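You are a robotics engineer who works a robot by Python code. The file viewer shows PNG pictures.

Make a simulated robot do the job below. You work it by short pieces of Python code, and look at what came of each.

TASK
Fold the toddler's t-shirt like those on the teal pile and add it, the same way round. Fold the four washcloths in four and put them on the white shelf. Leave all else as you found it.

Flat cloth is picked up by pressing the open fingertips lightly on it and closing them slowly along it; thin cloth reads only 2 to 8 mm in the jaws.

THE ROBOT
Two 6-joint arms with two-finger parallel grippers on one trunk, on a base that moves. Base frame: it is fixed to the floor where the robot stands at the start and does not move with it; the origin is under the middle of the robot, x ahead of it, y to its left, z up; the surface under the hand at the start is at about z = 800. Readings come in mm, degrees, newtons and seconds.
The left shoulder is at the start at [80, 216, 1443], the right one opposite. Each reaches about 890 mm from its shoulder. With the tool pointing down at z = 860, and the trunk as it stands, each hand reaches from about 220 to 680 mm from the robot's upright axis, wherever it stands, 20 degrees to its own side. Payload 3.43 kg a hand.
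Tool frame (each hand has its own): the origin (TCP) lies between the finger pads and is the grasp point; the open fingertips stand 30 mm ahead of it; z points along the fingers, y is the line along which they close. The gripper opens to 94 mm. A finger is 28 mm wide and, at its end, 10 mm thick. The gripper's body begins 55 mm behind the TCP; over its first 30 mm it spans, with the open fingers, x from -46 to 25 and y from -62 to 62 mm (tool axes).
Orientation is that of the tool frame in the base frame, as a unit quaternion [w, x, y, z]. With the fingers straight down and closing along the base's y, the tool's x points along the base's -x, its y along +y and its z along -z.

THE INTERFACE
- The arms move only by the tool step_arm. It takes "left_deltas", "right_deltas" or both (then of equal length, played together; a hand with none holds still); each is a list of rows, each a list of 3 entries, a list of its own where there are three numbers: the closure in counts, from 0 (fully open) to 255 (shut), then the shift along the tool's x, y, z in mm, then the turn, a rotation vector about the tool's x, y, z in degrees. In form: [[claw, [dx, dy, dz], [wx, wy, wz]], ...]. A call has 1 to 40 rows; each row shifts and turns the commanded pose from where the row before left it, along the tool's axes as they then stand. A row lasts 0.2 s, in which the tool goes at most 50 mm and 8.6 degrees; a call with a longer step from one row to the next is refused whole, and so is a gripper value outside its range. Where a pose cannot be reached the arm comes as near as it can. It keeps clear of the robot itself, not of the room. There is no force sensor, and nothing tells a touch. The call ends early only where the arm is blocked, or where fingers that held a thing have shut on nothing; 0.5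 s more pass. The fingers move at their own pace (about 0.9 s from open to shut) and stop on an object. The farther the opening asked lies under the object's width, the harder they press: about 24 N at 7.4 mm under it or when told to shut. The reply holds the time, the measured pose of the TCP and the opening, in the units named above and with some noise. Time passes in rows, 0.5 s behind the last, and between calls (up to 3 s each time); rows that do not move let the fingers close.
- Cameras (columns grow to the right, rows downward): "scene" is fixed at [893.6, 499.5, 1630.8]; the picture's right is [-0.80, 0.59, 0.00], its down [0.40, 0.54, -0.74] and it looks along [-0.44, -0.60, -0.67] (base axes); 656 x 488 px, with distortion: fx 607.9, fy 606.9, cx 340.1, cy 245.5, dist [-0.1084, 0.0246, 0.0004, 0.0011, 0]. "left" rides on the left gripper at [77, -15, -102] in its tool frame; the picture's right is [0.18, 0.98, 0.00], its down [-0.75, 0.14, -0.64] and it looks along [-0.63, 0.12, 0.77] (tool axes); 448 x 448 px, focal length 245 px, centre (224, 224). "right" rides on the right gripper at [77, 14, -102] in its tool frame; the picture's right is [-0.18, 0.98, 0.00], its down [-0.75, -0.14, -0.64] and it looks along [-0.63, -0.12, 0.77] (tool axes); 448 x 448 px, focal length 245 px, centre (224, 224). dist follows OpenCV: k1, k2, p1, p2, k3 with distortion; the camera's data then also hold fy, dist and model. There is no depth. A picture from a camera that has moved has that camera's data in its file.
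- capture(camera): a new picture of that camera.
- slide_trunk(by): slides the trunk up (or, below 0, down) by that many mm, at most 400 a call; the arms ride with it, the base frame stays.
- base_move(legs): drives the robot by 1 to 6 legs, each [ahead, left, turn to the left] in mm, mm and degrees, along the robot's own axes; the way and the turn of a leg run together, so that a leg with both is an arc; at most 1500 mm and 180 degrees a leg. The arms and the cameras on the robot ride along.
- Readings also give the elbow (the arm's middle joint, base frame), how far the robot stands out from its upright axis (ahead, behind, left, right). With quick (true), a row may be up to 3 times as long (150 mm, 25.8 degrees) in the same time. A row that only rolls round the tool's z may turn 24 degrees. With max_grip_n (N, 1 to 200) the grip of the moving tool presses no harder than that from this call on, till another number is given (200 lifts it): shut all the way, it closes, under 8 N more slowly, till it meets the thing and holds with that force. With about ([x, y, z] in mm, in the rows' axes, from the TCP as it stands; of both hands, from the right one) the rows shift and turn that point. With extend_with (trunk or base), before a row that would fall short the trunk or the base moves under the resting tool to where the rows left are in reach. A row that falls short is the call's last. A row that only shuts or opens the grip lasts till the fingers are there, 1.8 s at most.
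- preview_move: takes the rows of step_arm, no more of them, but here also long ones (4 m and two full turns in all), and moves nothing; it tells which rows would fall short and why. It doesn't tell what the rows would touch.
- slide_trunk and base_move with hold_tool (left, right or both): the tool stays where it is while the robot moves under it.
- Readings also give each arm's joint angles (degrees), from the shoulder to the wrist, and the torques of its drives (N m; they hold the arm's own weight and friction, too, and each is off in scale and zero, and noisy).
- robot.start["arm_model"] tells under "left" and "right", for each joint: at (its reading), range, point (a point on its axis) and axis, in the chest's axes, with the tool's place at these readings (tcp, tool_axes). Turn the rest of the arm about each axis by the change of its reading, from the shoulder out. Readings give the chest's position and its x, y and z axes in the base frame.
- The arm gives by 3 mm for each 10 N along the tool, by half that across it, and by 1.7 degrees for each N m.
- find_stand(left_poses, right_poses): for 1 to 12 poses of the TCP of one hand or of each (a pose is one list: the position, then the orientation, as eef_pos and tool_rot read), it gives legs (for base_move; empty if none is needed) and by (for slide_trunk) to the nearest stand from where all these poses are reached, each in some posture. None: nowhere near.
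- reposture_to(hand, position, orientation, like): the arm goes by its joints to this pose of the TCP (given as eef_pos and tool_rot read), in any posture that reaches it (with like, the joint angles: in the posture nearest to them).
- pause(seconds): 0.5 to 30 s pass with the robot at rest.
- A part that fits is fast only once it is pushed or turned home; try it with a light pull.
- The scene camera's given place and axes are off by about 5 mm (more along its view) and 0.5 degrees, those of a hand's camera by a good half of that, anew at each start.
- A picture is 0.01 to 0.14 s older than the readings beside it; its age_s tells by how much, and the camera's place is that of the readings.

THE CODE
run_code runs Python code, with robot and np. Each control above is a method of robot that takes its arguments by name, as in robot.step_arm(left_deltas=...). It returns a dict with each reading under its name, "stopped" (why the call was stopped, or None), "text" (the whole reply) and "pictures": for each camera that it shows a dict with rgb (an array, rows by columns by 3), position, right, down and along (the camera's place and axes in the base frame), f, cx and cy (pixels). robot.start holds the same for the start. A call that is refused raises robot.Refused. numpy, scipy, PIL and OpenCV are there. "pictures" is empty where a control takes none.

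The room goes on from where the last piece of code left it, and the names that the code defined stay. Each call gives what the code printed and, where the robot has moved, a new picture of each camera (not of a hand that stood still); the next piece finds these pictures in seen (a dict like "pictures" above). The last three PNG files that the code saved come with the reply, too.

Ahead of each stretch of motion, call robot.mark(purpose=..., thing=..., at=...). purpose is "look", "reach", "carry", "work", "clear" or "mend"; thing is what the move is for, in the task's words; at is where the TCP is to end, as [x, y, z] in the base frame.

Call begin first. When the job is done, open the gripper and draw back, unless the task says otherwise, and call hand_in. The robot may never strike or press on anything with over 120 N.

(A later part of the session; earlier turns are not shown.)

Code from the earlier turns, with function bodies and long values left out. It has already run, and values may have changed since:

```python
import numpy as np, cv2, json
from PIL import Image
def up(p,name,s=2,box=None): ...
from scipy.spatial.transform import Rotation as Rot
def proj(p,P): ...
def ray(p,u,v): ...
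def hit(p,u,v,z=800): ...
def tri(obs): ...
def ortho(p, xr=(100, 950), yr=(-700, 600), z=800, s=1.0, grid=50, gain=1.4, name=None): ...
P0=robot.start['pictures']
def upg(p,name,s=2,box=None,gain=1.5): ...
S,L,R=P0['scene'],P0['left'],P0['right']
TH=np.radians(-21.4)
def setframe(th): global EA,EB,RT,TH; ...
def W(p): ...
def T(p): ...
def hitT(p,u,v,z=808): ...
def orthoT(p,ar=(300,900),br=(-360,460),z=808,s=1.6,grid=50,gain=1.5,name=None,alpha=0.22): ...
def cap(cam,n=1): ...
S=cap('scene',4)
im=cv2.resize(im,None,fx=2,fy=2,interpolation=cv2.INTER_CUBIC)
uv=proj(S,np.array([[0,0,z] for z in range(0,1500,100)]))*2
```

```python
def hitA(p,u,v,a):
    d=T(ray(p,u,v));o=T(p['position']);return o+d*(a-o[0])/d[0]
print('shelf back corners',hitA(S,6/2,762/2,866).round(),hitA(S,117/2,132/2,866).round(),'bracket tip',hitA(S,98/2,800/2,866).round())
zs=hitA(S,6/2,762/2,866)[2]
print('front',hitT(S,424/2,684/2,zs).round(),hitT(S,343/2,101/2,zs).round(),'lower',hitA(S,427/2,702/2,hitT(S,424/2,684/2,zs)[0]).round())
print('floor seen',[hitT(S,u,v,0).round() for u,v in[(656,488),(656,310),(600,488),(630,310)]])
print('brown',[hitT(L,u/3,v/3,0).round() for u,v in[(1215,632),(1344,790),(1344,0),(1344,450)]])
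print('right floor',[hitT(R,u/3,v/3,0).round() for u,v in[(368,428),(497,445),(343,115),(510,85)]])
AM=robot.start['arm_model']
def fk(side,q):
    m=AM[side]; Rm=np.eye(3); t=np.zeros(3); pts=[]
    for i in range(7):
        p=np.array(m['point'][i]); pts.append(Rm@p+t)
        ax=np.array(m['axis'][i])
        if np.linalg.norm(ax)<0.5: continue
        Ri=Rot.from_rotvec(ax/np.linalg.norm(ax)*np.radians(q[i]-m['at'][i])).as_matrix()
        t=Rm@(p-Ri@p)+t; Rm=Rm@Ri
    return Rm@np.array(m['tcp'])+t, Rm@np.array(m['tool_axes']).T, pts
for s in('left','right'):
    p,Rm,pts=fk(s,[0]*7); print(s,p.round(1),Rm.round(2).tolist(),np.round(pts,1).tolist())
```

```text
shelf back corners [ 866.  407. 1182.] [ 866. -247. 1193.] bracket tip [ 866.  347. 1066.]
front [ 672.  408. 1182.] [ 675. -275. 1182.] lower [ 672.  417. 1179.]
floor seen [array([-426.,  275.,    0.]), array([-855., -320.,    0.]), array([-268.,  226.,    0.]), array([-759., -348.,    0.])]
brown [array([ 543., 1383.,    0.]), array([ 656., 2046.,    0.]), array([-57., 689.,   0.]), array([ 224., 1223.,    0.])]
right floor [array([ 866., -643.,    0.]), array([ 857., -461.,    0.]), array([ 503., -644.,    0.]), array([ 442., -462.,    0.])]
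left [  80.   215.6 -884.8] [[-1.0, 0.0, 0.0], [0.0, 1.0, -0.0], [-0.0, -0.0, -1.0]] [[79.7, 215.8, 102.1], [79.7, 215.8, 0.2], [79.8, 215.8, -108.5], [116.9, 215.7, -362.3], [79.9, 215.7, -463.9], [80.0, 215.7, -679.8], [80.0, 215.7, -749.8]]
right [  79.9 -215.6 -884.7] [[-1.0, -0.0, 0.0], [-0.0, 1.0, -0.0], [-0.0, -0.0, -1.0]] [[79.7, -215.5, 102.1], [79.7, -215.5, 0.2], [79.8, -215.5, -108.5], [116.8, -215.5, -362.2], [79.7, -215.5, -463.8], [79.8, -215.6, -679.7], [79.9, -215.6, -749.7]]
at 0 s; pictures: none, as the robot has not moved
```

```python
R0=np.diag([-1.,1,-1])
def Rz(d): return Rot.from_euler('z',d,degrees=True).as_matrix()
def Ry(d): return Rot.from_euler('y',d,degrees=True).as_matrix()
def ori(yaw=0,la=0,lb=0):
    # table frame; la, lb: degrees the wrist leans toward +a, +b
    return Rot.from_rotvec(np.radians([-lb,la,0])).as_matrix()@Rz(yaw)@R0
L1=np.hypot(37.1,362.5);A1=np.degrees(np.arctan2(37.1,362.5));L2=np.hypot(37.1,317.5);A2=np.degrees(np.arctan2(37.1,317.5))
def ik(side,p,Rm,base):
    # p,Rm, base=(a,b,heading,chest z) in the table frame
    sg=1 if side=='left' else -1
    Rb=Rz(base[2]); o=np.array([base[0],base[1],base[3]])
    pw=np.asarray(p,float)-205*Rm[:,2]; sh=o+Rb@np.array([79.7,215.7*sg,0])
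    d=Rb.T@(pw-sh); yaw=np.degrees(np.arctan2(d[1],d[0])); r=np.hypot(d[0],d[1]); D=np.hypot(r,d[2])
    c=(D*D-L1*L1-L2*L2)/(2*L1*L2); ok=c<1
    g=np.degrees(np.arccos(np.clip(c,-1,1)))
    th=np.degrees(np.arctan2(r,-d[2]))-np.degrees(np.arctan2(L2*np.sin(np.radians(g)),L1+L2*np.cos(np.radians(g))))
    q2=th-A1; q4=g+A1+A2
    Rf=Rb@Rz(yaw)@Ry(-(q2+q4)); M=Rf.T@Rm@R0.T
    e=Rot.from_matrix(M).as_euler('ZYZ',degrees=True)
    q=np.array([yaw*sg,q2,0,q4,e[0]*sg,-e[1],e[2]*sg])
    el=sh+Rb@Rz(yaw)@np.array([L1*np.sin(np.radians(th)),0,-L1*np.cos(np.radians(th))])
    rg=np.array(AM[side]['left' if 0 else 'range'])
    mg=np.minimum(q-rg[:,0],rg[:,1]-q); mg[2]=99
    return dict(q=q,sh=sh,el=el,wr=pw,p=np.asarray(p,float),R=Rm,D=D,marg=min(mg.min(),(683-D)/2),fa=pw+216*Rf[:,2])
def spheres(k):
    out=[]
    for t in np.linspace(0,1,8): out.append((*(k['sh']*(1-t)+k['el']*t),48))
    for t in np.linspace(0,1,3): out.append((*(k['el']*(1-t)+k['fa']*t),42))
    for t in np.linspace(0,1,7): out.append((*(k['fa']*(1-t)+k['wr']*t),38))
    for x,y,z,r in [(0,0,-170,38),(0,0,-135,40),(-8,30,-105,36),(-8,-30,-105,36),(-10,35,-72,32),(-10,-35,-72,32),(0,0,-30,26),(0,0,0,22),(0,0,18,16),(77,0,-108,28),(45,0,-115,28)]:
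        out.append((*(k['p']+k['R']@np.array([x,y,z])),r))
    return np.array(out)
def clear(k1,k2):
    A=spheres(k1);B=spheres(k2)
    return (np.linalg.norm(A[:,None,:3]-B[None,:,:3],axis=2)-A[:,None,3]-B[None,:,3]).min()
def boxd(A,lo,hi):
    d=np.maximum(np.maximum(np.array(lo)-A[:,:3],A[:,:3]-np.array(hi)),0); return (np.linalg.norm(d,axis=1)-A[:,3]).min()
def envclear(k):
    A=spheres(k)
    return min(boxd(A,(670,-280,1160),(870,415,1190)),boxd(A,(866,-900,0),(900,2000,2500)),boxd(A,(720,335,1060),(870,360,1190)),boxd(A,(720,-215,1060),(870,-185,1190)),boxd(A,(-900,-1000,0),(400,-450,2000)),boxd(A[:-5],(335,-330,770),(866,440,808)))
last=robot.start
def q2R(q): return Rot.from_quat([q[1],q[2],q[3],q[0]]).as_matrix()
def meas(side,r=None):
    r=r or last
    return T(r[side+'_eef_pos']), RT.T@q2R(r[side+'_tool_rot'])
def curbase(r=None):
    r=r or last; c=T(r['chest position']); ax=T(np.array(r['chest axes'])[0])
    return (c[0],c[1],np.degrees(np.arctan2(ax[1],ax[0])),c[2])
print(curbase())
for s in('left','right'): print(ik(s,*meas(s),curbase())['q'].round(1),meas(s)[0])
def chk(lp,lR,rp,rR,base):
    a=ik('left',lp,lR,base);b=ik('right',rp,rR,base)
    return np.round([a['marg'],b['marg'],clear(a,b),envclear(a),envclear(b)]),a['q'].round(),b['q'].round()
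for cz in (1443,1400,1360):
  B=(0,0,21.4,cz); print(cz)
  print(chk((354,48,838),ori(0),(620,-32,838),ori(0),B))
  print(chk((354,97,870),ori(0,0,10),(620,97,920),ori(0,-10,0),B))
  print(chk((354,145,845),ori(0,0,30),(620,212,845),ori(0,-15,0),B))
  print(chk((354,145,845),ori(0,0,30),(620,212,845),ori(0,-25,15),B))
```

```text
(np.float64(0.22269884160626763), np.float64(-0.020130224718728915), np.float64(21.4), np.float64(1443.1))
[ -34.8   19.5    0.    94.7    0.  -114.2   34.7] [ 443.88480418  122.83179807 1004.9       ]
[  40.3   -4.1    0.   110.4   -0.  -106.3  -40.3] [ 461.71084033 -277.56921646  927.6       ]
1443
(array([27., 26., 77., 70., 70.]), array([-48.,   8.,   0.,  81.,   0., -88.,  27.]), array([  5.,  24.,   0.,  58.,  -0., -82.,  17.]))
(array([23., 29., 80., 95., 56.]), array([-37.,   2.,   0.,  92.,  10., -92.,  16.]), array([-11.,  25.,   0.,  70.,  -5., -86.,  32.]))
(array([27., -4., 92., 50., 77.]), array([-19.,   1.,   0.,  85.,  30., -88.,  -4.]), array([-21.,  49.,   0.,  13., -13., -51.,  50.]))
(array([ 27., -16.,  65.,  50.,  63.]), array([-19.,   1.,   0.,  85.,  30., -88.,  -4.]), array([-27.,  48.,   0.,  13., -34., -60.,  66.]))
1400
(array([19., 25., 74., 70., 70.]), array([-48.,   7.,   0.,  89.,  -0., -96.,  27.]), array([  5.,  22.,   0.,  69.,  -0., -90.,  17.]))
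(array([15., 21., 68., 95., 56.]), array([ -37.,    3.,    0.,  100.,   10., -100.,   17.]), array([-11.,  26.,   0.,  77.,  -5., -94.,  31.]))
(array([20.,  8., 92., 50., 77.]), array([-19.,   0.,   0.,  94.,  30., -95.,  -0.]), array([-21.,  40.,   0.,  37., -11., -67.,  46.]))
(array([20., -4., 63., 50., 63.]), array([-19.,   0.,   0.,  94.,  30., -95.,  -0.]), array([-27.,  51.,   0.,  13., -33., -62.,  64.]))
1360
(array([12., 17., 64., 70., 70.]), array([ -48.,    8.,    0.,   96.,    0., -103.,   27.]), array([  5.,  22.,   0.,  76.,   0., -98.,  17.]))
(array([ 8., 14., 52., 95., 56.]), array([ -37.,    4.,    0.,  106.,   10., -107.,   18.]), array([ -11.,   27.,    0.,   82.,   -5., -101.,   31.]))
(array([14., 18., 74., 50., 77.]), array([ -19.,    0.,    0.,  101.,   31., -101.,    3.]), array([-21.,  37.,   0.,  50., -10., -77.,  44.]))
(array([14.,  7., 52., 50., 63.]), array([ -19.,    0.,    0.,  101.,   31., -101.,    3.]), array([-27.,  43.,   0.,  37., -30., -76.,  55.]))
at 0 s; pictures: none, as the robot has not moved
```

```python
from scipy.interpolate import CubicSpline, PchipInterpolator
from scipy.spatial.transform import Slerp
cmd={s:[*meas(s),94.0] for s in('left','right')}
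def cnt(w): return int(np.clip(round(255*(1-w/94.)),0,255))
def sync(s=None):
    for k in ([s] if s else ('left','right')): cmd[k][0],cmd[k][1]=meas(k)
def fill(side,wps):
    out=[tuple(cmd[side])]
    for w in wps:
        w=list(w)+[None]*(3-len(w)); pr=out[-1]
        out.append((np.array(w[0],float) if w[0] is not None else pr[0], w[1] if w[1] is not None else pr[1], w[2] if w[2] is not None else pr[2]))
    return out
def plan(left=None,right=None,v=170,wv=35,n=None,ease=True):
    P={s:fill(s,w) for s,w in(('left',left),('right',right)) if w}
    m=len(next(iter(P.values())))
    assert all(len(x)==m for x in P.values())
    seg=np.array([max(max(np.linalg.norm(x[i+1][0]-x[i][0])/v, np.degrees(Rot.from_matrix(x[i][1].T@x[i+1][1]).magnitude())/wv) for x in P.values()) for i in range(m-1)])
    seg=np.maximum(seg,0.05); t=np.r_[0,np.cumsum(seg)]
    N=n or max(1,int(np.ceil(t[-1]/0.2))+(1 if ease else 0))
    while True:
        if ease and N>3:
            wt=np.ones(N); wt[0]=wt[-1]=0.45
            if N>8: wt[0]=wt[-1]=0.33; wt[1]=wt[-2]=0.72
        else: wt=np.ones(N)
        u=np.cumsum(wt)/wt.sum()*t[-1]; u[-1]=t[-1]; u=np.minimum(u,t[-1])
        out={};ok=True
        for s,x in P.items():
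            ps=PchipInterpolator(t,np.array([k[0] for k in x]))(u)
            Rs=Slerp(t,Rot.from_matrix(np.array([k[1] for k in x])))(u).as_matrix()
            ws=np.interp(u,t,[k[2] for k in x])
            out[s]=list(zip(ps,Rs,ws))
            pp,RR=x[0][0],x[0][1]
            for p,Rm,w in out[s]:
                if np.linalg.norm(p-pp)>49 or np.degrees(Rot.from_matrix(RR.T@Rm).magnitude())>8.5: ok=False
                pp,RR=p,Rm
        if ok: return out
        N+=1
def torows(side,samples,start=None):
    pp,RR,_=start or cmd[side]; rows=[]
    for p,Rm,w in samples:
        rows.append([cnt(w),[float(x) for x in RR.T@(p-pp)],[float(x) for x in np.degrees(Rot.from_matrix(RR.T@Rm).as_rotvec())]]); pp,RR=p,Rm
    return rows
def audit(pl,base=None):
    base=base or curbase(); N=len(next(iter(pl.values()))); res=[]
    for i in range(N):
        k={s:ik(s,*((pl[s][i] if s in pl else cmd[s])[:2]),base) for s in('left','right')}
        res.append([k['left']['marg'],k['right']['marg'],clear(k['left'],k['right']),envclear(k['left']),envclear(k['right'])])
    res=np.array(res); return res.min(0).round(), res.argmin(0), N
def show(r=None):
    r=r or last
    for s in('left','right'):
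        p,Rm=meas(s,r); print(s,p.round(1),'err',(p-cmd[s][0]).round(1),'ang',round(np.degrees(Rot.from_matrix(cmd[s][1].T@Rm).magnitude()),1),'w',r[s+'_width'],'tq',r[s+'_joint torques'])
    print('base',np.round(curbase(r),1),'stopped',r['stopped'],'t',r['clock'])
def run(pl,force=False,quiet=False,**kw):
    global last
    a=audit(pl)
    if not quiet: print('audit',a)
    if not force: assert a[0][:2].min()>=0 and a[0][2]>5 and a[0][3:].min()>8, 'audit failed %s'%(a,)
    N=a[2]
    for i in range(0,N,40):
        args={s+'_deltas':torows(s,pl[s][i:i+40]) for s in pl}
        last=robot.step_arm(**args,**kw)
        for s in pl: cmd[s]=list(pl[s][i:i+40][-1])
        if last['stopped']:
            print('STOPPED',last['stopped'],last['text']); show(); sync(); raise RuntimeError('stopped')
    if not quiet: show()
    return last
def go(left=None,right=None,v=170,wv=35,n=None,ease=True,**kw): return run(plan(left,right,v,wv,n,ease),**kw)
def mark(purpose,thing,at): robot.mark(purpose=purpose,thing=thing,at=[float(x) for x in W(at)])
mark('reach',"toddler's t-shirt",(354,48,960))
r=go(left=[((352,50,955),ori(0),60)],right=[((470,-130,985),ori(0),94)])
print(r['text']); print(r['pictures'].keys())
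```

```text
audit (array([  1.,  -2.,  93., 187., 132.]), array([0, 5, 5, 5, 0]), 6)
Traceback (most recent call last):
  File "code8", line 72, in <module>
    r=go(left=[((352,50,955),ori(0),60)],right=[((470,-130,985),ori(0),94)])
  File "code8", line 69, in go
    def go(left=None,right=None,v=170,wv=35,n=None,ease=True,**kw): return run(plan(left,right,v,wv,n,ease),**kw)
                                                                           ~~~^^^^^^^^^^^^^^^^^^^^^^^^^^^^^^^^^^^
  File "code8", line 59, in run
    if not force: assert a[0][:2].min()>=0 and a[0][2]>5 and a[0][3:].min()>8, 'audit failed %s'%(a,)
                         ^^^^^^^^^^^^^^^^^^^^^^^^^^^^^^^^^^^^^^^^^^^^^^^^^^^^
AssertionError: audit failed (array([  1.,  -2.,  93., 187., 132.]), array([0, 5, 5, 5, 0]), 6)
at 0 s; pictures: none, as the robot has not moved
```

```python
r=go(left=[((352,50,955),ori(0),60)],right=[((460,-130,962),ori(0),94)])
print(r['text']); print(r['pictures'].keys())
```

```text
audit (array([  1.,   2.,  88., 187., 132.]), array([0, 5, 5, 5, 0]), 6)
left [351.5  50.4 954.6] err [-0.5  0.4 -0.4] ang 0.3 w 60.1 tq [0.94, 13.58, 0.3, 8.04, 0.19, -0.01, -0.04]
right [ 459.5 -129.5  962.2] err [-0.5  0.5  0.2] ang 0.3 w 93.9 tq [0.61, 4.66, -0.21, 7.5, 0.06, -0.05, -0.03]
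base [0.0000e+00 2.0000e-01 2.1400e+01 1.4431e+03] stopped None t 1.6
clock: 1.6
left_eef_pos: [345.7, -81.3, 954.6]
left_tool_rot: [0.001, 0.184, 0.983, 0.001]
left_width: 60.1
left_joint angles: [-48.3, 7.9, 0.0, 101.5, -0.2, -109.3, 27.1]
left_joint torques: [0.94, 13.58, 0.3, 8.04, 0.19, -0.01, -0.04]
left_elbow: [138.0, 151.0, 1089.0]
right_eef_pos: [380.6, -288.2, 962.2]
right_tool_rot: [0.002, 0.184, 0.983, -0.001]
right_width: 93.9
right_joint angles: [13.5, -5.6, 0.0, 118.3, -0.2, -112.5, 7.6]
right_joint torques: [0.61, 4.66, -0.21, 7.5, 0.06, -0.05, -0.03]
right_elbow: [81.0, -216.0, 1079.0]
left joints allow a turn about the tool's z of: [190.0, -140.0]
right joints allow a turn about the tool's z of: [160.0, -180.0]
trunk travel left (down, up): [-775.0, 65.0]
robot x, y, heading: [-0.7, 1.5, 0.1]
stands out: [430.0, 330.0, 310.0, 350.0]
chest position: [0.1, 0.2, 1443.1]
chest axes: [[1.0, 0.0, 0.0], [0.0, 1.0, -0.0001], [0.0, 0.0001, 1.0]]
dict_keys([])
at 2 s; pictures: scene, right, left
```

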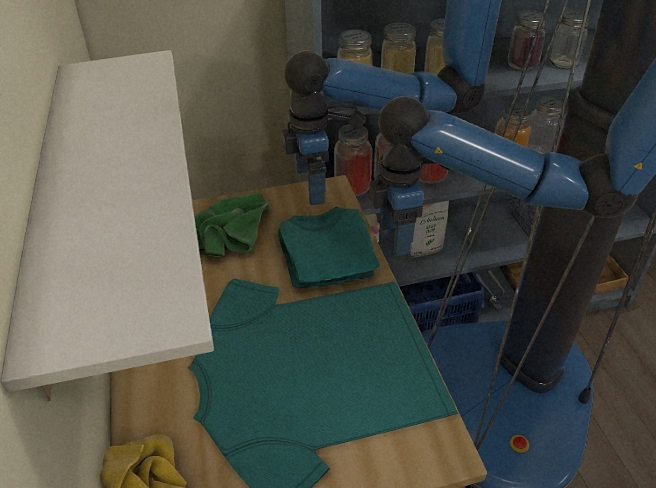

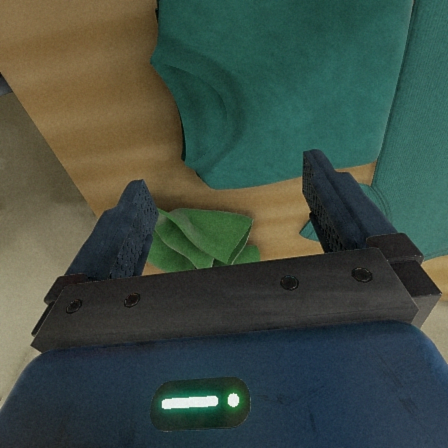

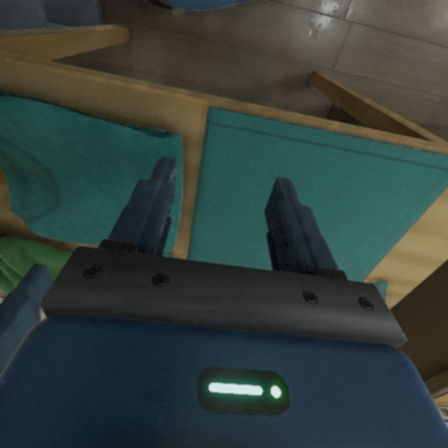

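```python
S1=cap('scene',4);L1p=cap('left',3);R1p=cap('right',3)
print('legs',hitT(L1p,309,82,0).round(),hitT(L1p,130,37,0).round(),'base front',hitT(L1p,200,11,200).round())
ims=[orthoT(p,ar=(310,560),br=(-230,70),z=840,s=2.2,gain=g) for p,g in((S1,2.0),(L1p,2.0),(R1p,1.6))]
Image.fromarray(np.vstack([np.hstack(ims[:2]),np.hstack([ims[2],orthoT(P0['right'],ar=(310,560),br=(-230,70),z=840,s=2.2,gain=1.5)])])).save('a.png')
upg(S1,'b.png',9,(265,190,405,305),2.2)
upg(L1p,'c.png',3.2,(0,0,448,300),1.9)
```

```text
legs [398. 388.   0.] [ 385. -269.    0.] base front [273. -28. 200.]
at 2 s; pictures: a.png, b.png, c.png
```

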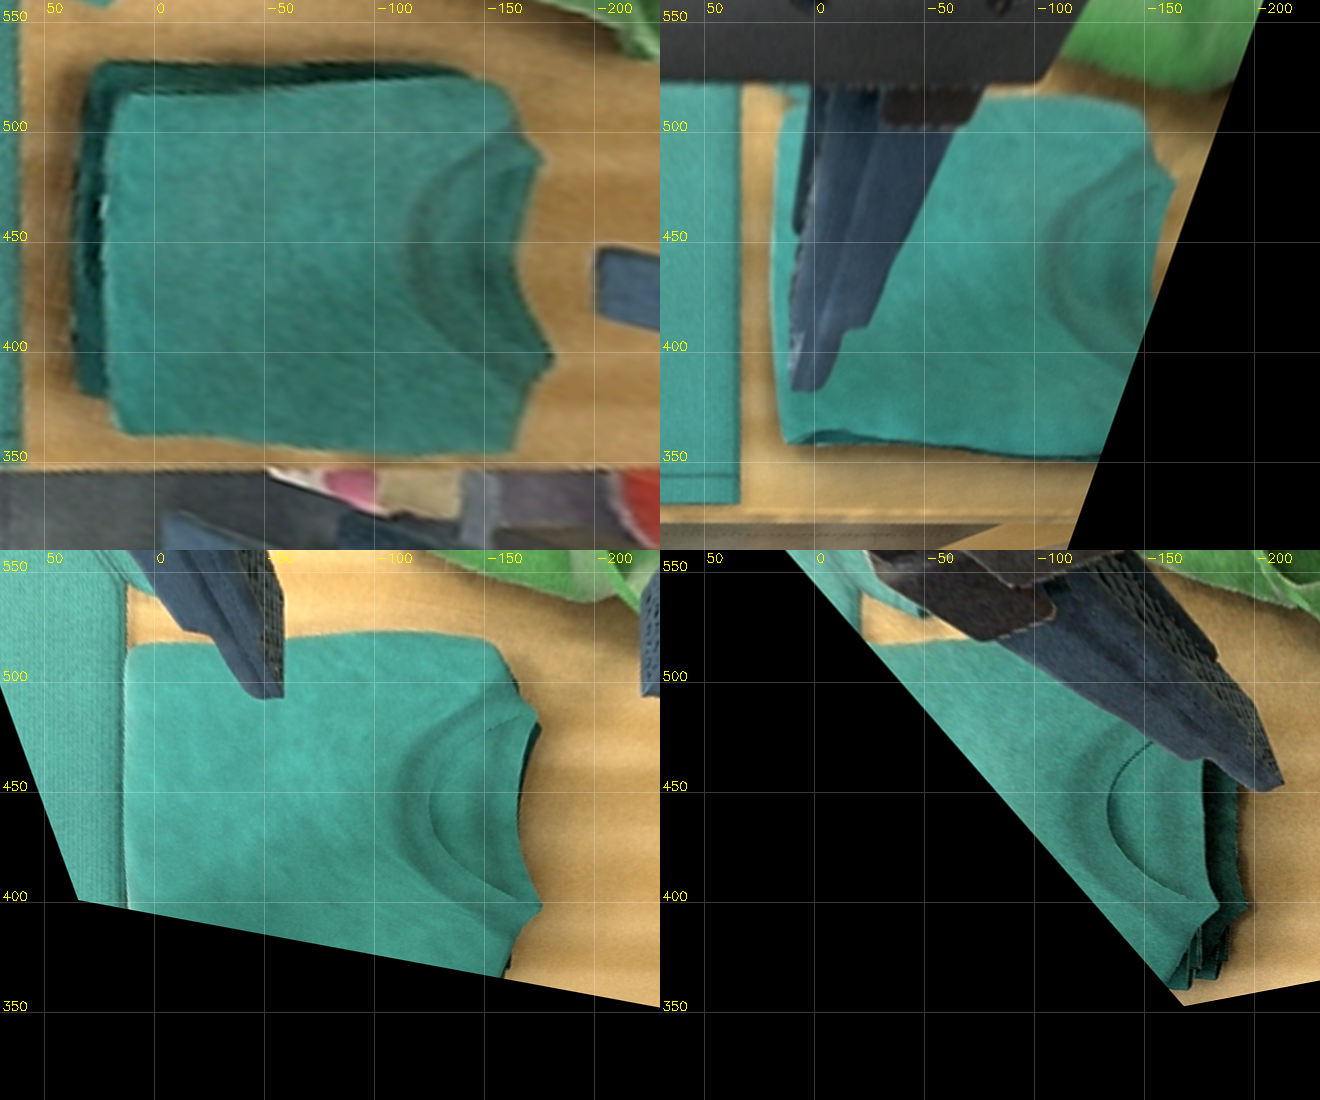

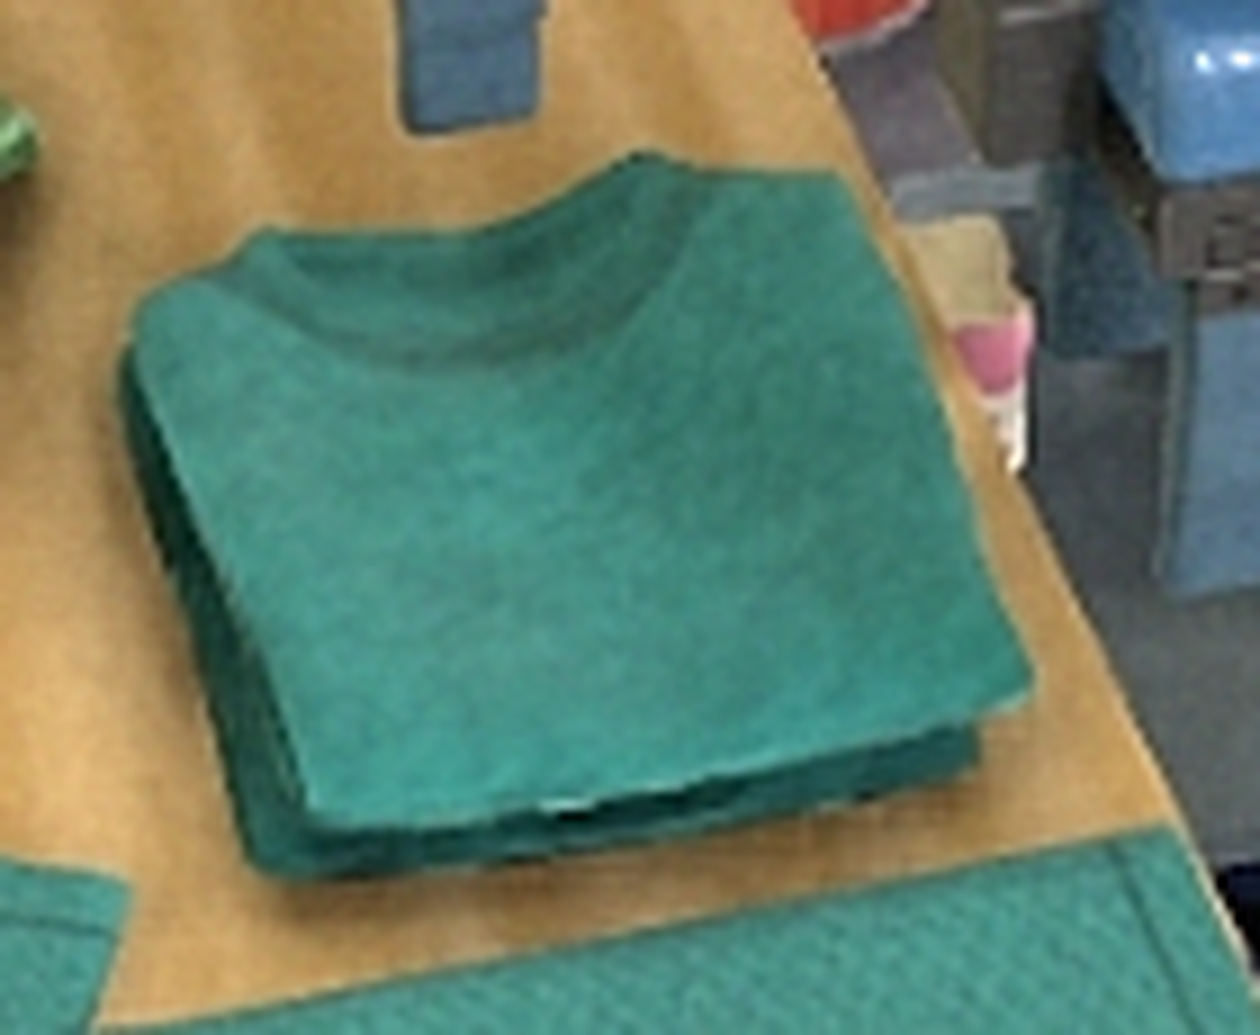

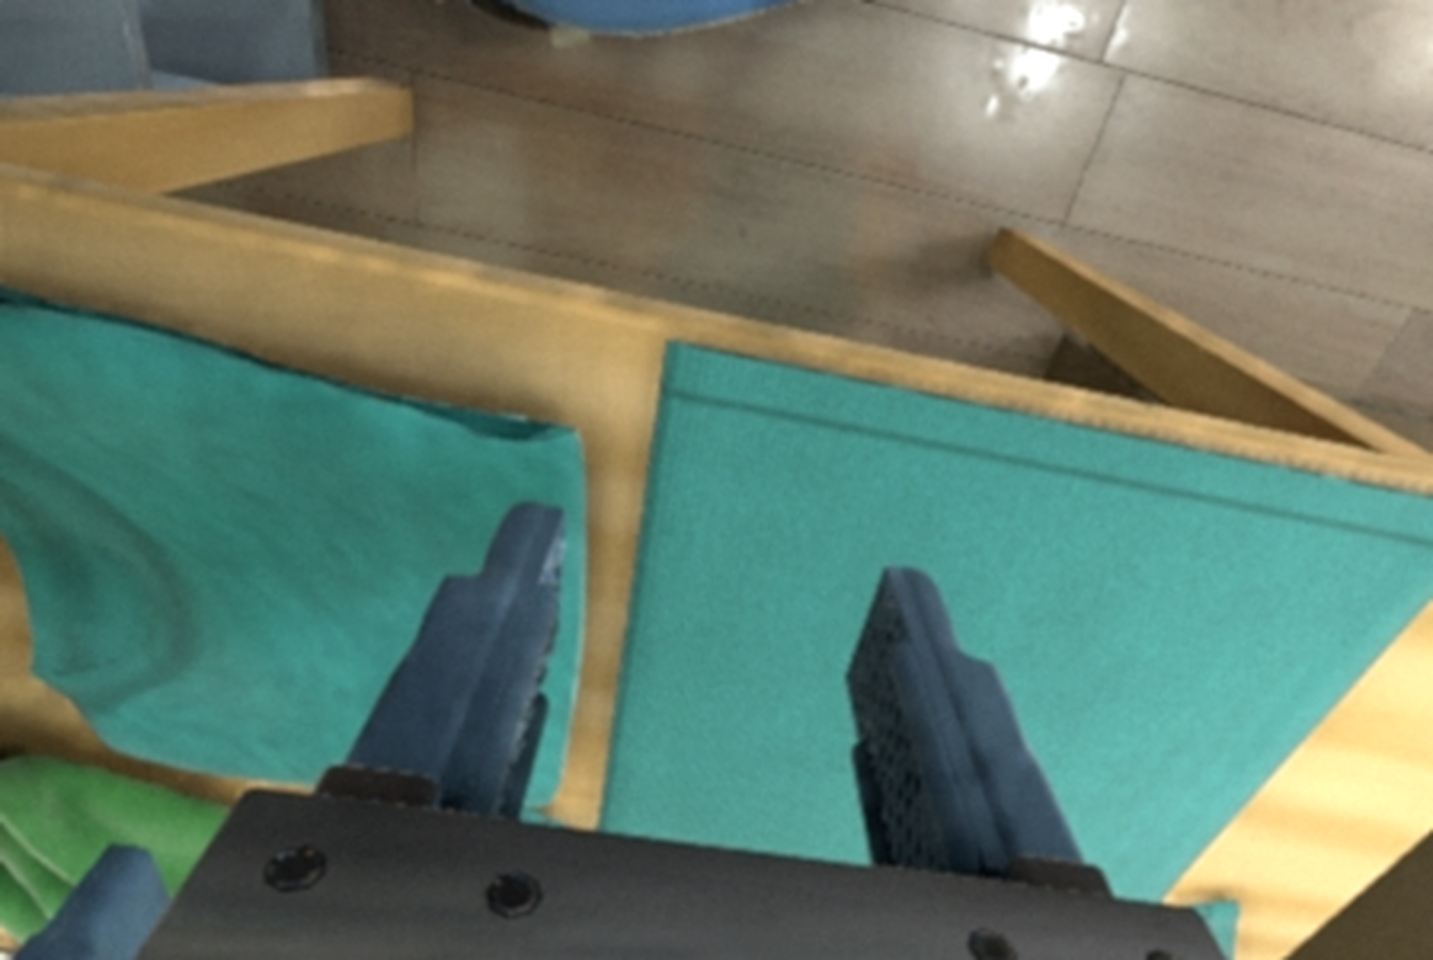

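```python
mark('reach',"toddler's t-shirt",(615,-30,885))
go(left=[((353,50,952),ori(0),28)],right=[((615,-30,958),ori(0),32)])
def trunk(by,**kw):
    global last
    z0=last['chest position'][2]
    last=robot.slide_trunk(by=by,**kw)
    if not kw:
        for s in cmd: cmd[s][0]=cmd[s][0]+[0,0,last['chest position'][2]-z0]
    show()
trunk(-73)
```

```text
audit (array([  6.,   2.,  55., 184.,  17.]), array([0, 0, 5, 6, 6]), 7)
left [353.   49.8 952.1] err [-0.  -0.2  0.1] ang 0.4 w 28.0 tq [-0.37, 13.9, -0.26, 7.83, 0.09, -0.05, 0.09]
right [614.8 -30.1 957.7] err [-0.2 -0.1 -0.3] ang 0.1 w 31.6 tq [0.36, 10.03, -0.05, 8.05, 0.05, 0.11, -0.04]
base [ 0.0000e+00 -1.0000e-01  2.1400e+01  1.4431e+03] stopped None t 3.5
left [352.9  50.1 879.7] err [-0.1  0.1  0.2] ang 0.4 w 28.0 tq [-0.82, 12.64, -0.41, 7.05, 0.07, -0.01, 0.04]
right [614.8 -29.7 885.3] err [-0.2  0.3 -0.2] ang 0.2 w 31.6 tq [0.34, 10.68, -0.23, 7.74, 0.03, 0.04, -0.03]
base [3.0000e-01 0.0000e+00 2.1400e+01 1.3706e+03] stopped None t 4.9
at 5 s; pictures: scene, right, left
```

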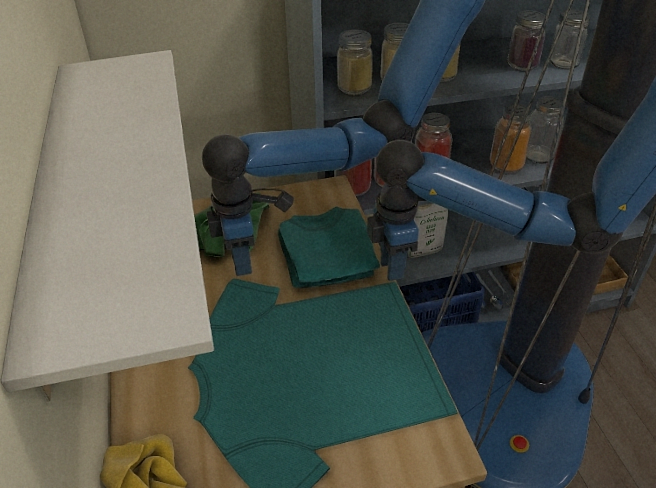

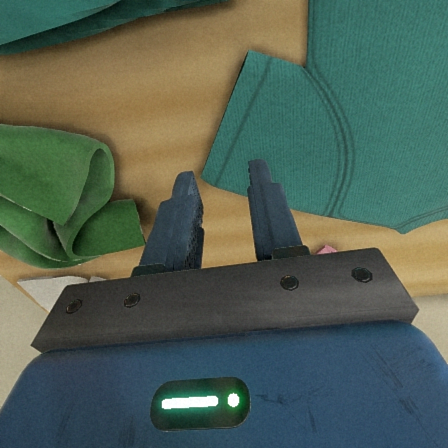

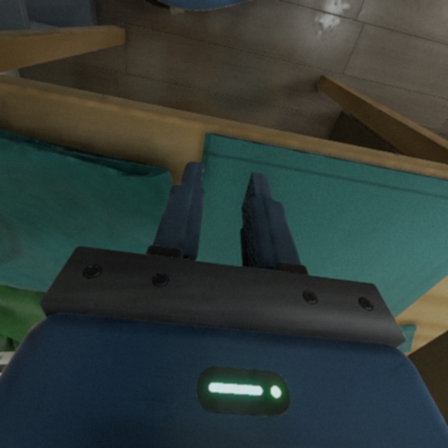

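```python
L2p=cap('left',3);R2p=cap('right',3)
def side_by(ims,name):
    h=max(i.shape[0] for i in ims); Image.fromarray(np.hstack([np.pad(i,((0,h-i.shape[0]),(0,4),(0,0))) for i in ims])).save(name)
a=[orthoT(p,ar=(520,760),br=(-90,150),z=808,s=2.6,gain=g,grid=20) for p,g in((S1,2.0),(R2p,1.5),(R1p,1.5))]
side_by(a,'a.png')
a=[orthoT(p,ar=(310,430),br=(-10,110),z=808,s=4.5,gain=g,grid=20) for p,g in((S1,2.0),(L1p,2.0),(L2p,2.0))]
side_by(a,'b.png')
```

```text
at 5 s; pictures: a.png, b.png
```

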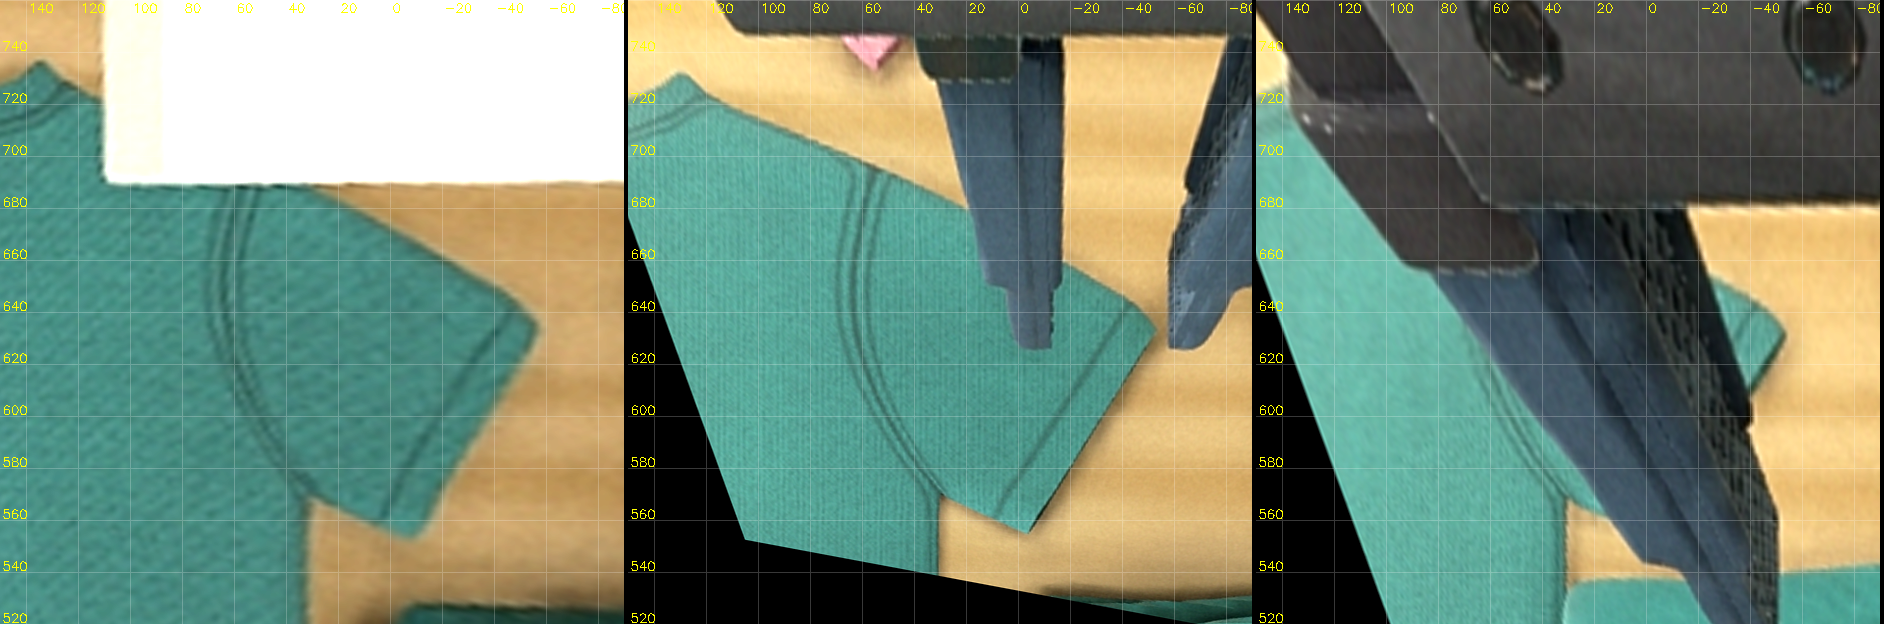

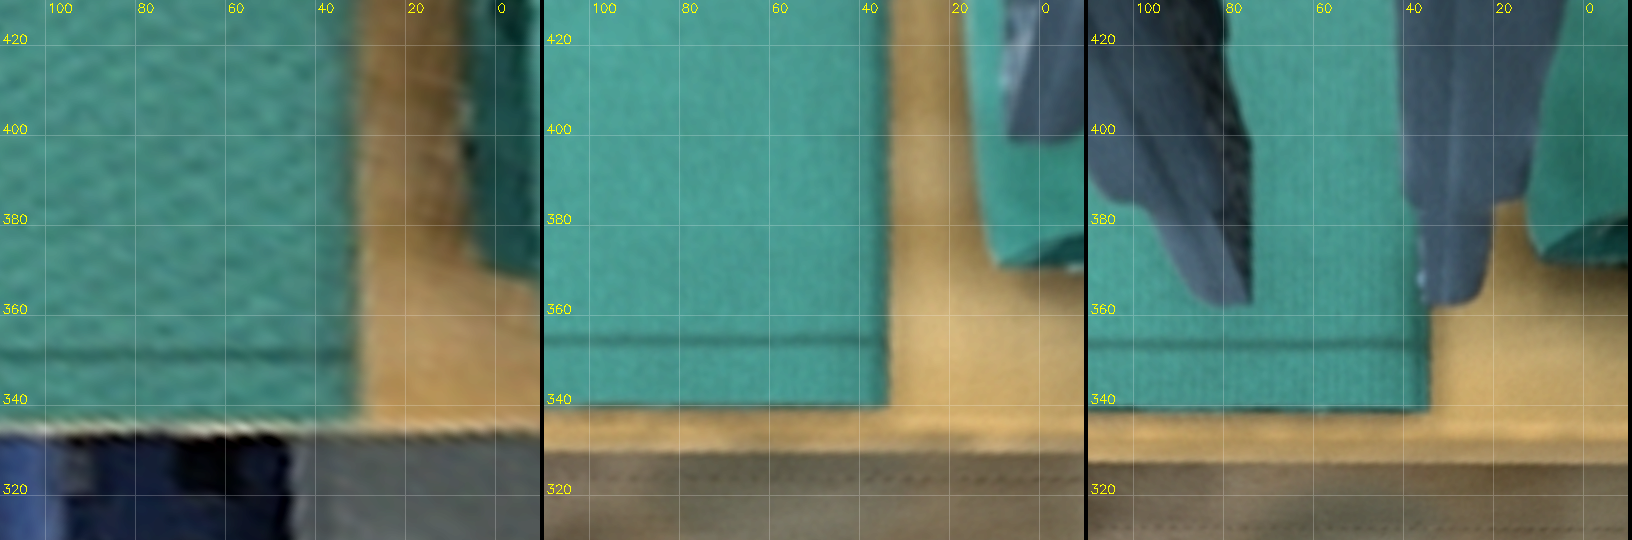

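```python
mark('reach',"toddler's t-shirt",(356,52,832))
go(left=[((356,52,850),ori(0),28),((356,52,833),)],right=[((623,-25,850),ori(0),30),((623,-25,833),)],v=70)
```

```text
audit (array([ 7., 12., 57., 65., 54.]), array([0, 0, 0, 4, 0]), 5)
left [356.2  52.  832.9] err [ 0.2  0.  -0.1] ang 0.4 w 27.9 tq [0.37, 12.66, 0.11, 7.37, 0.05, -0.03, -0.03]
right [623.2 -25.4 833.1] err [ 0.2 -0.4  0.1] ang 0.1 w 30.0 tq [0.1, 10.04, -0.09, 7.53, 0.01, -0.1, 0.0]
base [1.0000e-01 0.0000e+00 2.1400e+01 1.3706e+03] stopped None t 6.7
at 7 s; pictures: scene, right, left
```

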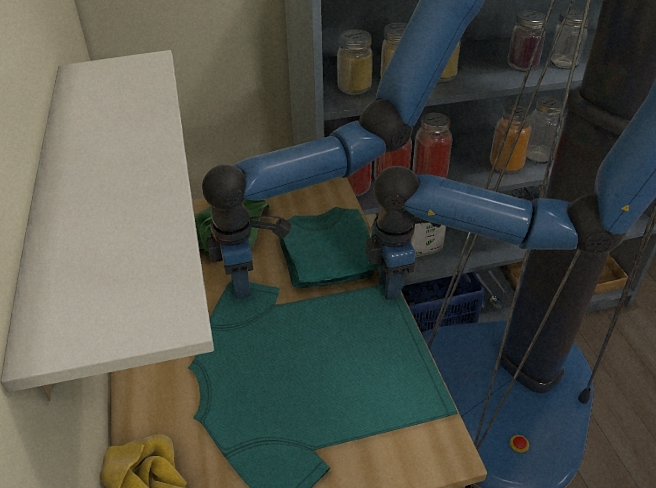

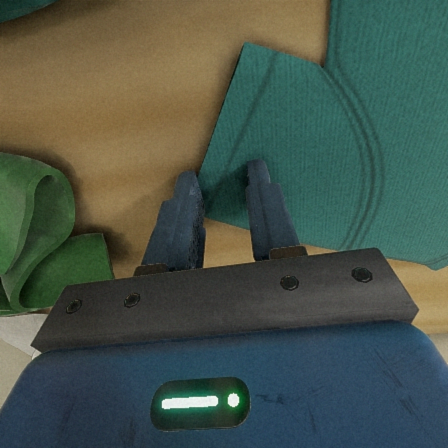

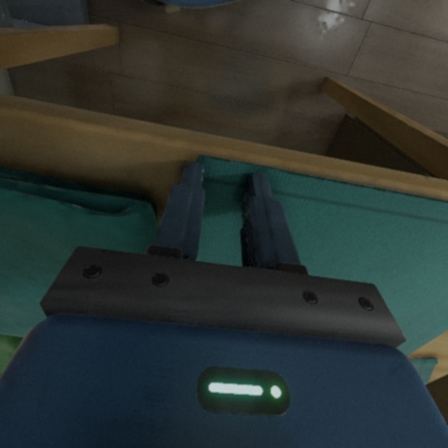

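```python
go(left=[((356,52,830),)],right=[((623,-25,830),)],n=1)
def zoomg(name='z.png',sides=('left','right'),box=(130,100,330,280),s=3.5):
    ims=[]
    for k in sides:
        p=cap(k,2); a=p['rgb'][box[1]:box[3],box[0]:box[2]].astype(float)
        a=np.clip(a*min(3,125/max(np.percentile(a,75),1)),0,255).astype(np.uint8)
        ims.append(cv2.resize(a,None,fx=s,fy=s,interpolation=cv2.INTER_CUBIC))
    side_by(ims,name)
zoomg()
```

```text
audit (array([15., 21., 72., 62., 62.]), array([0, 0, 0, 0, 0]), 1)
left [356.1  51.9 832.3] err [ 0.1 -0.1  2.3] ang 0.4 w 28.0 tq [-0.74, 10.77, -0.76, 5.3, 0.15, 0.04, -0.06]
right [623.1 -25.4 832.5] err [ 0.1 -0.4  2.5] ang 0.2 w 30.0 tq [-0.06, 9.25, -0.08, 5.61, 0.03, -0.04, 0.03]
base [-9.0000e-01 -0.0000e+00  2.1400e+01  1.3708e+03] stopped None t 7.2
at 7 s; pictures: scene, z.png
```

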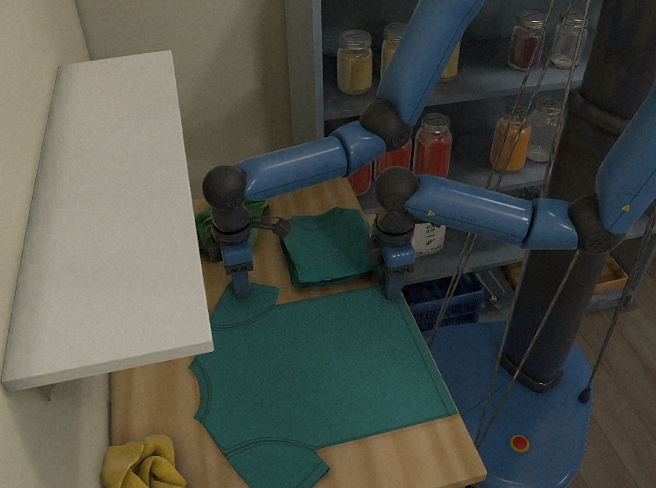

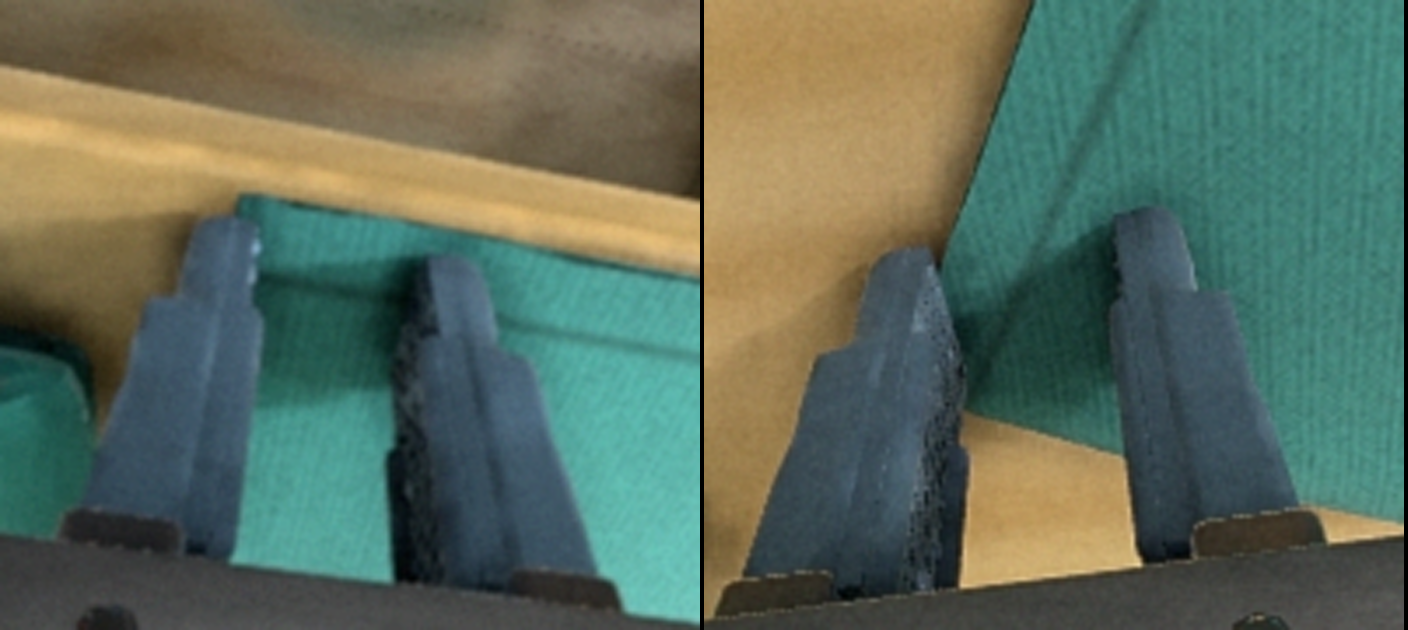

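```python
def pinch(sides,keep=None,z=None,step=6,tail=3,wend=4,**kw):
    # keep: dict side -> table direction toward the finger that stays put
    pl={}
    N=max(int(np.ceil(cmd[s][2]/step)) for s in sides)
    for s in sides:
        p,Rm,w0=cmd[s]; p=p.copy()
        if z is not None: p[2]=z
        d=np.array((keep or {}).get(s,(0,0,0)),float)
        ws=np.linspace(w0,0,N+1)[1:]
        pl[s]=[(p+d*(w0-max(w,wend))/2,Rm,w) for w in ws]
        pl[s]+= [pl[s][-1]]*1
    return run(pl,**kw)
mark('work',"toddler's t-shirt",(356,64,831))
pinch(['left','right'],{'left':(0,1,0),'right':(0,1,0)},z=830.5)
zoomg()
```

```text
audit (array([15., 21., 73., 62., 62.]), array([4, 0, 0, 0, 0]), 6)
left [355.8  63.2 832.4] err [-0.2 -0.8  1.9] ang 0.3 w 2.2 tq [0.94, 9.19, -0.5, 5.21, -0.24, -0.19, -0.07]
right [622.8 -12.5 832.7] err [-0.2 -0.5  2.2] ang 0.3 w 4.1 tq [-0.52, 9.47, -0.1, 6.14, 0.18, 0.13, 0.02]
base [-6.0000e-01 -3.0000e-01  2.1400e+01  1.3706e+03] stopped None t 8.5
at 9 s; pictures: scene, right, left, z.png
```

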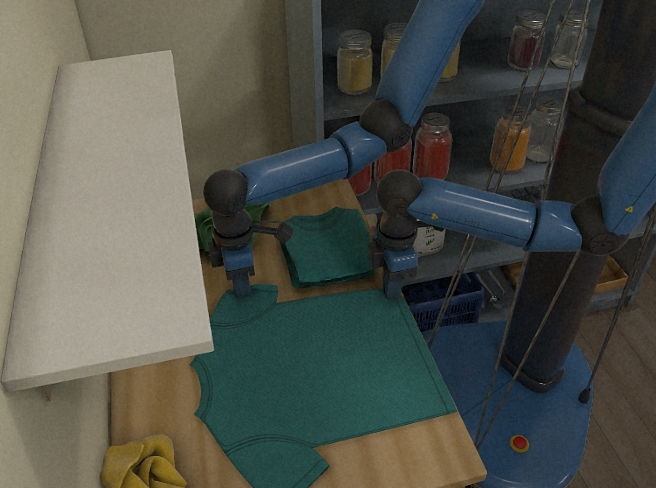

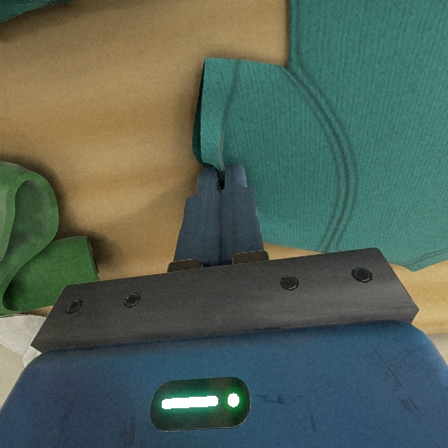

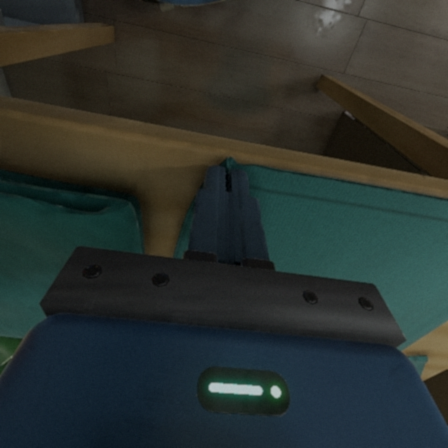

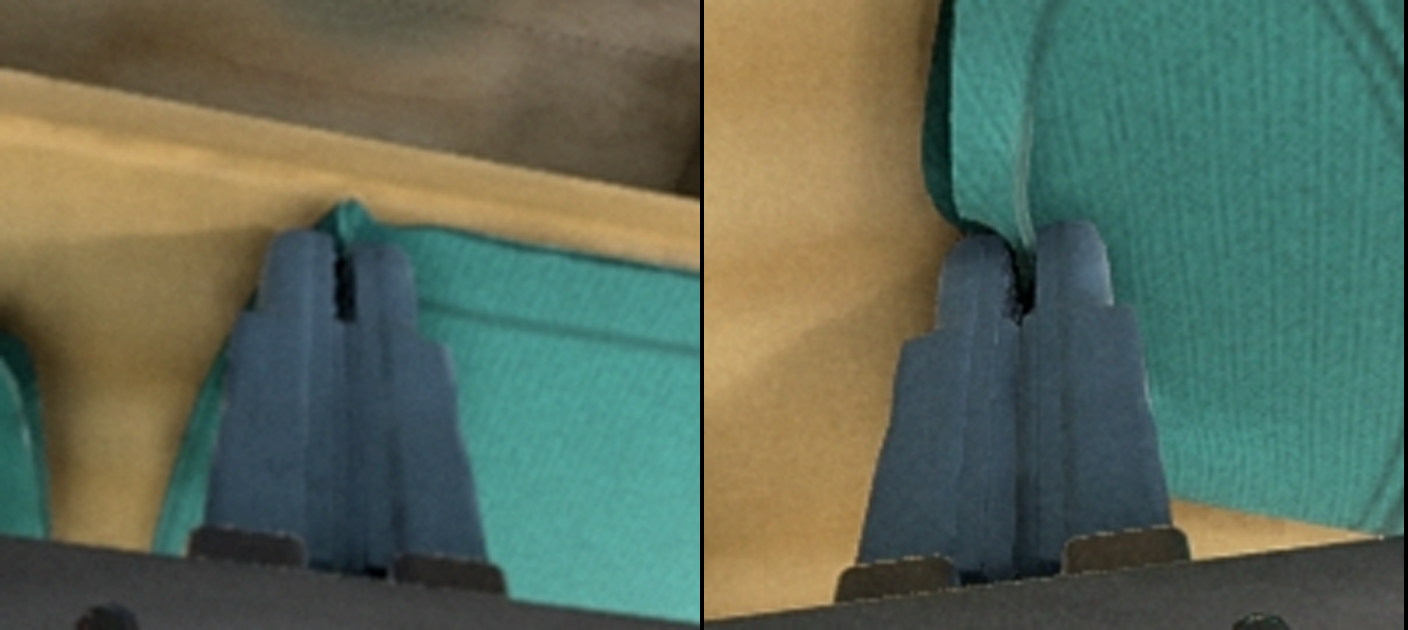

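```python
def tp(tip,Rm,w=None): return (np.array(tip,float)-30*Rm[:,2],Rm,w)
def tip(side): return cmd[side][0]+30*cmd[side][1][:,2]
def arc(p0,p1,h,R0_,R1_,n=8,pw=1.0):
    p0=np.array(p0,float);p1=np.array(p1,float); sl=Slerp([0,1],Rot.from_matrix(np.array([R0_,R1_]))); out=[]
    for t in np.linspace(0,1,n+1)[1:]:
        u=0.55*(1-np.cos(np.pi*t))/2+0.45*t
        p=p0+(p1-p0)*u; p[2]+=h*np.sin(np.pi*t)**pw
        out.append(tp(p,sl(t).as_matrix()))
    return out
pl=plan(left=arc(tip('left'),(356,133,817),26,ori(0),ori(0,0,28)),right=arc(tip('right'),(623,209,820),72,ori(0),ori(0,-12,10)),v=100)
print(audit(pl))
mark('work',"toddler's t-shirt",pl['right'][-1][0])
run(pl)
orthoT(cap('scene',3),ar=(310,780),br=(-100,450),z=807,s=2,gain=2,name='o.png');
```

```text
(array([12.,  2., 68., 51., 45.]), array([ 7, 15,  9, 15,  6]), 16)
audit (array([12.,  2., 68., 51., 45.]), array([ 7, 15,  9, 15,  6]), 16)
left [355.7 147.1 843.2] err [-0.3  0.1 -0.3] ang 0.2 w 2.0 tq [-1.35, 9.96, -0.14, 7.49, 0.82, -0.05, 0.08]
right [616.8 214.4 849.2] err [-0.   0.3  0.3] ang 0.3 w 4.1 tq [0.32, 14.39, -0.26, 7.06, -0.17, 0.18, -0.02]
base [1.0000e-01 3.0000e-01 2.1400e+01 1.3706e+03] stopped None t 12.2
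at 12 s; pictures: scene, right, left, o.png
```

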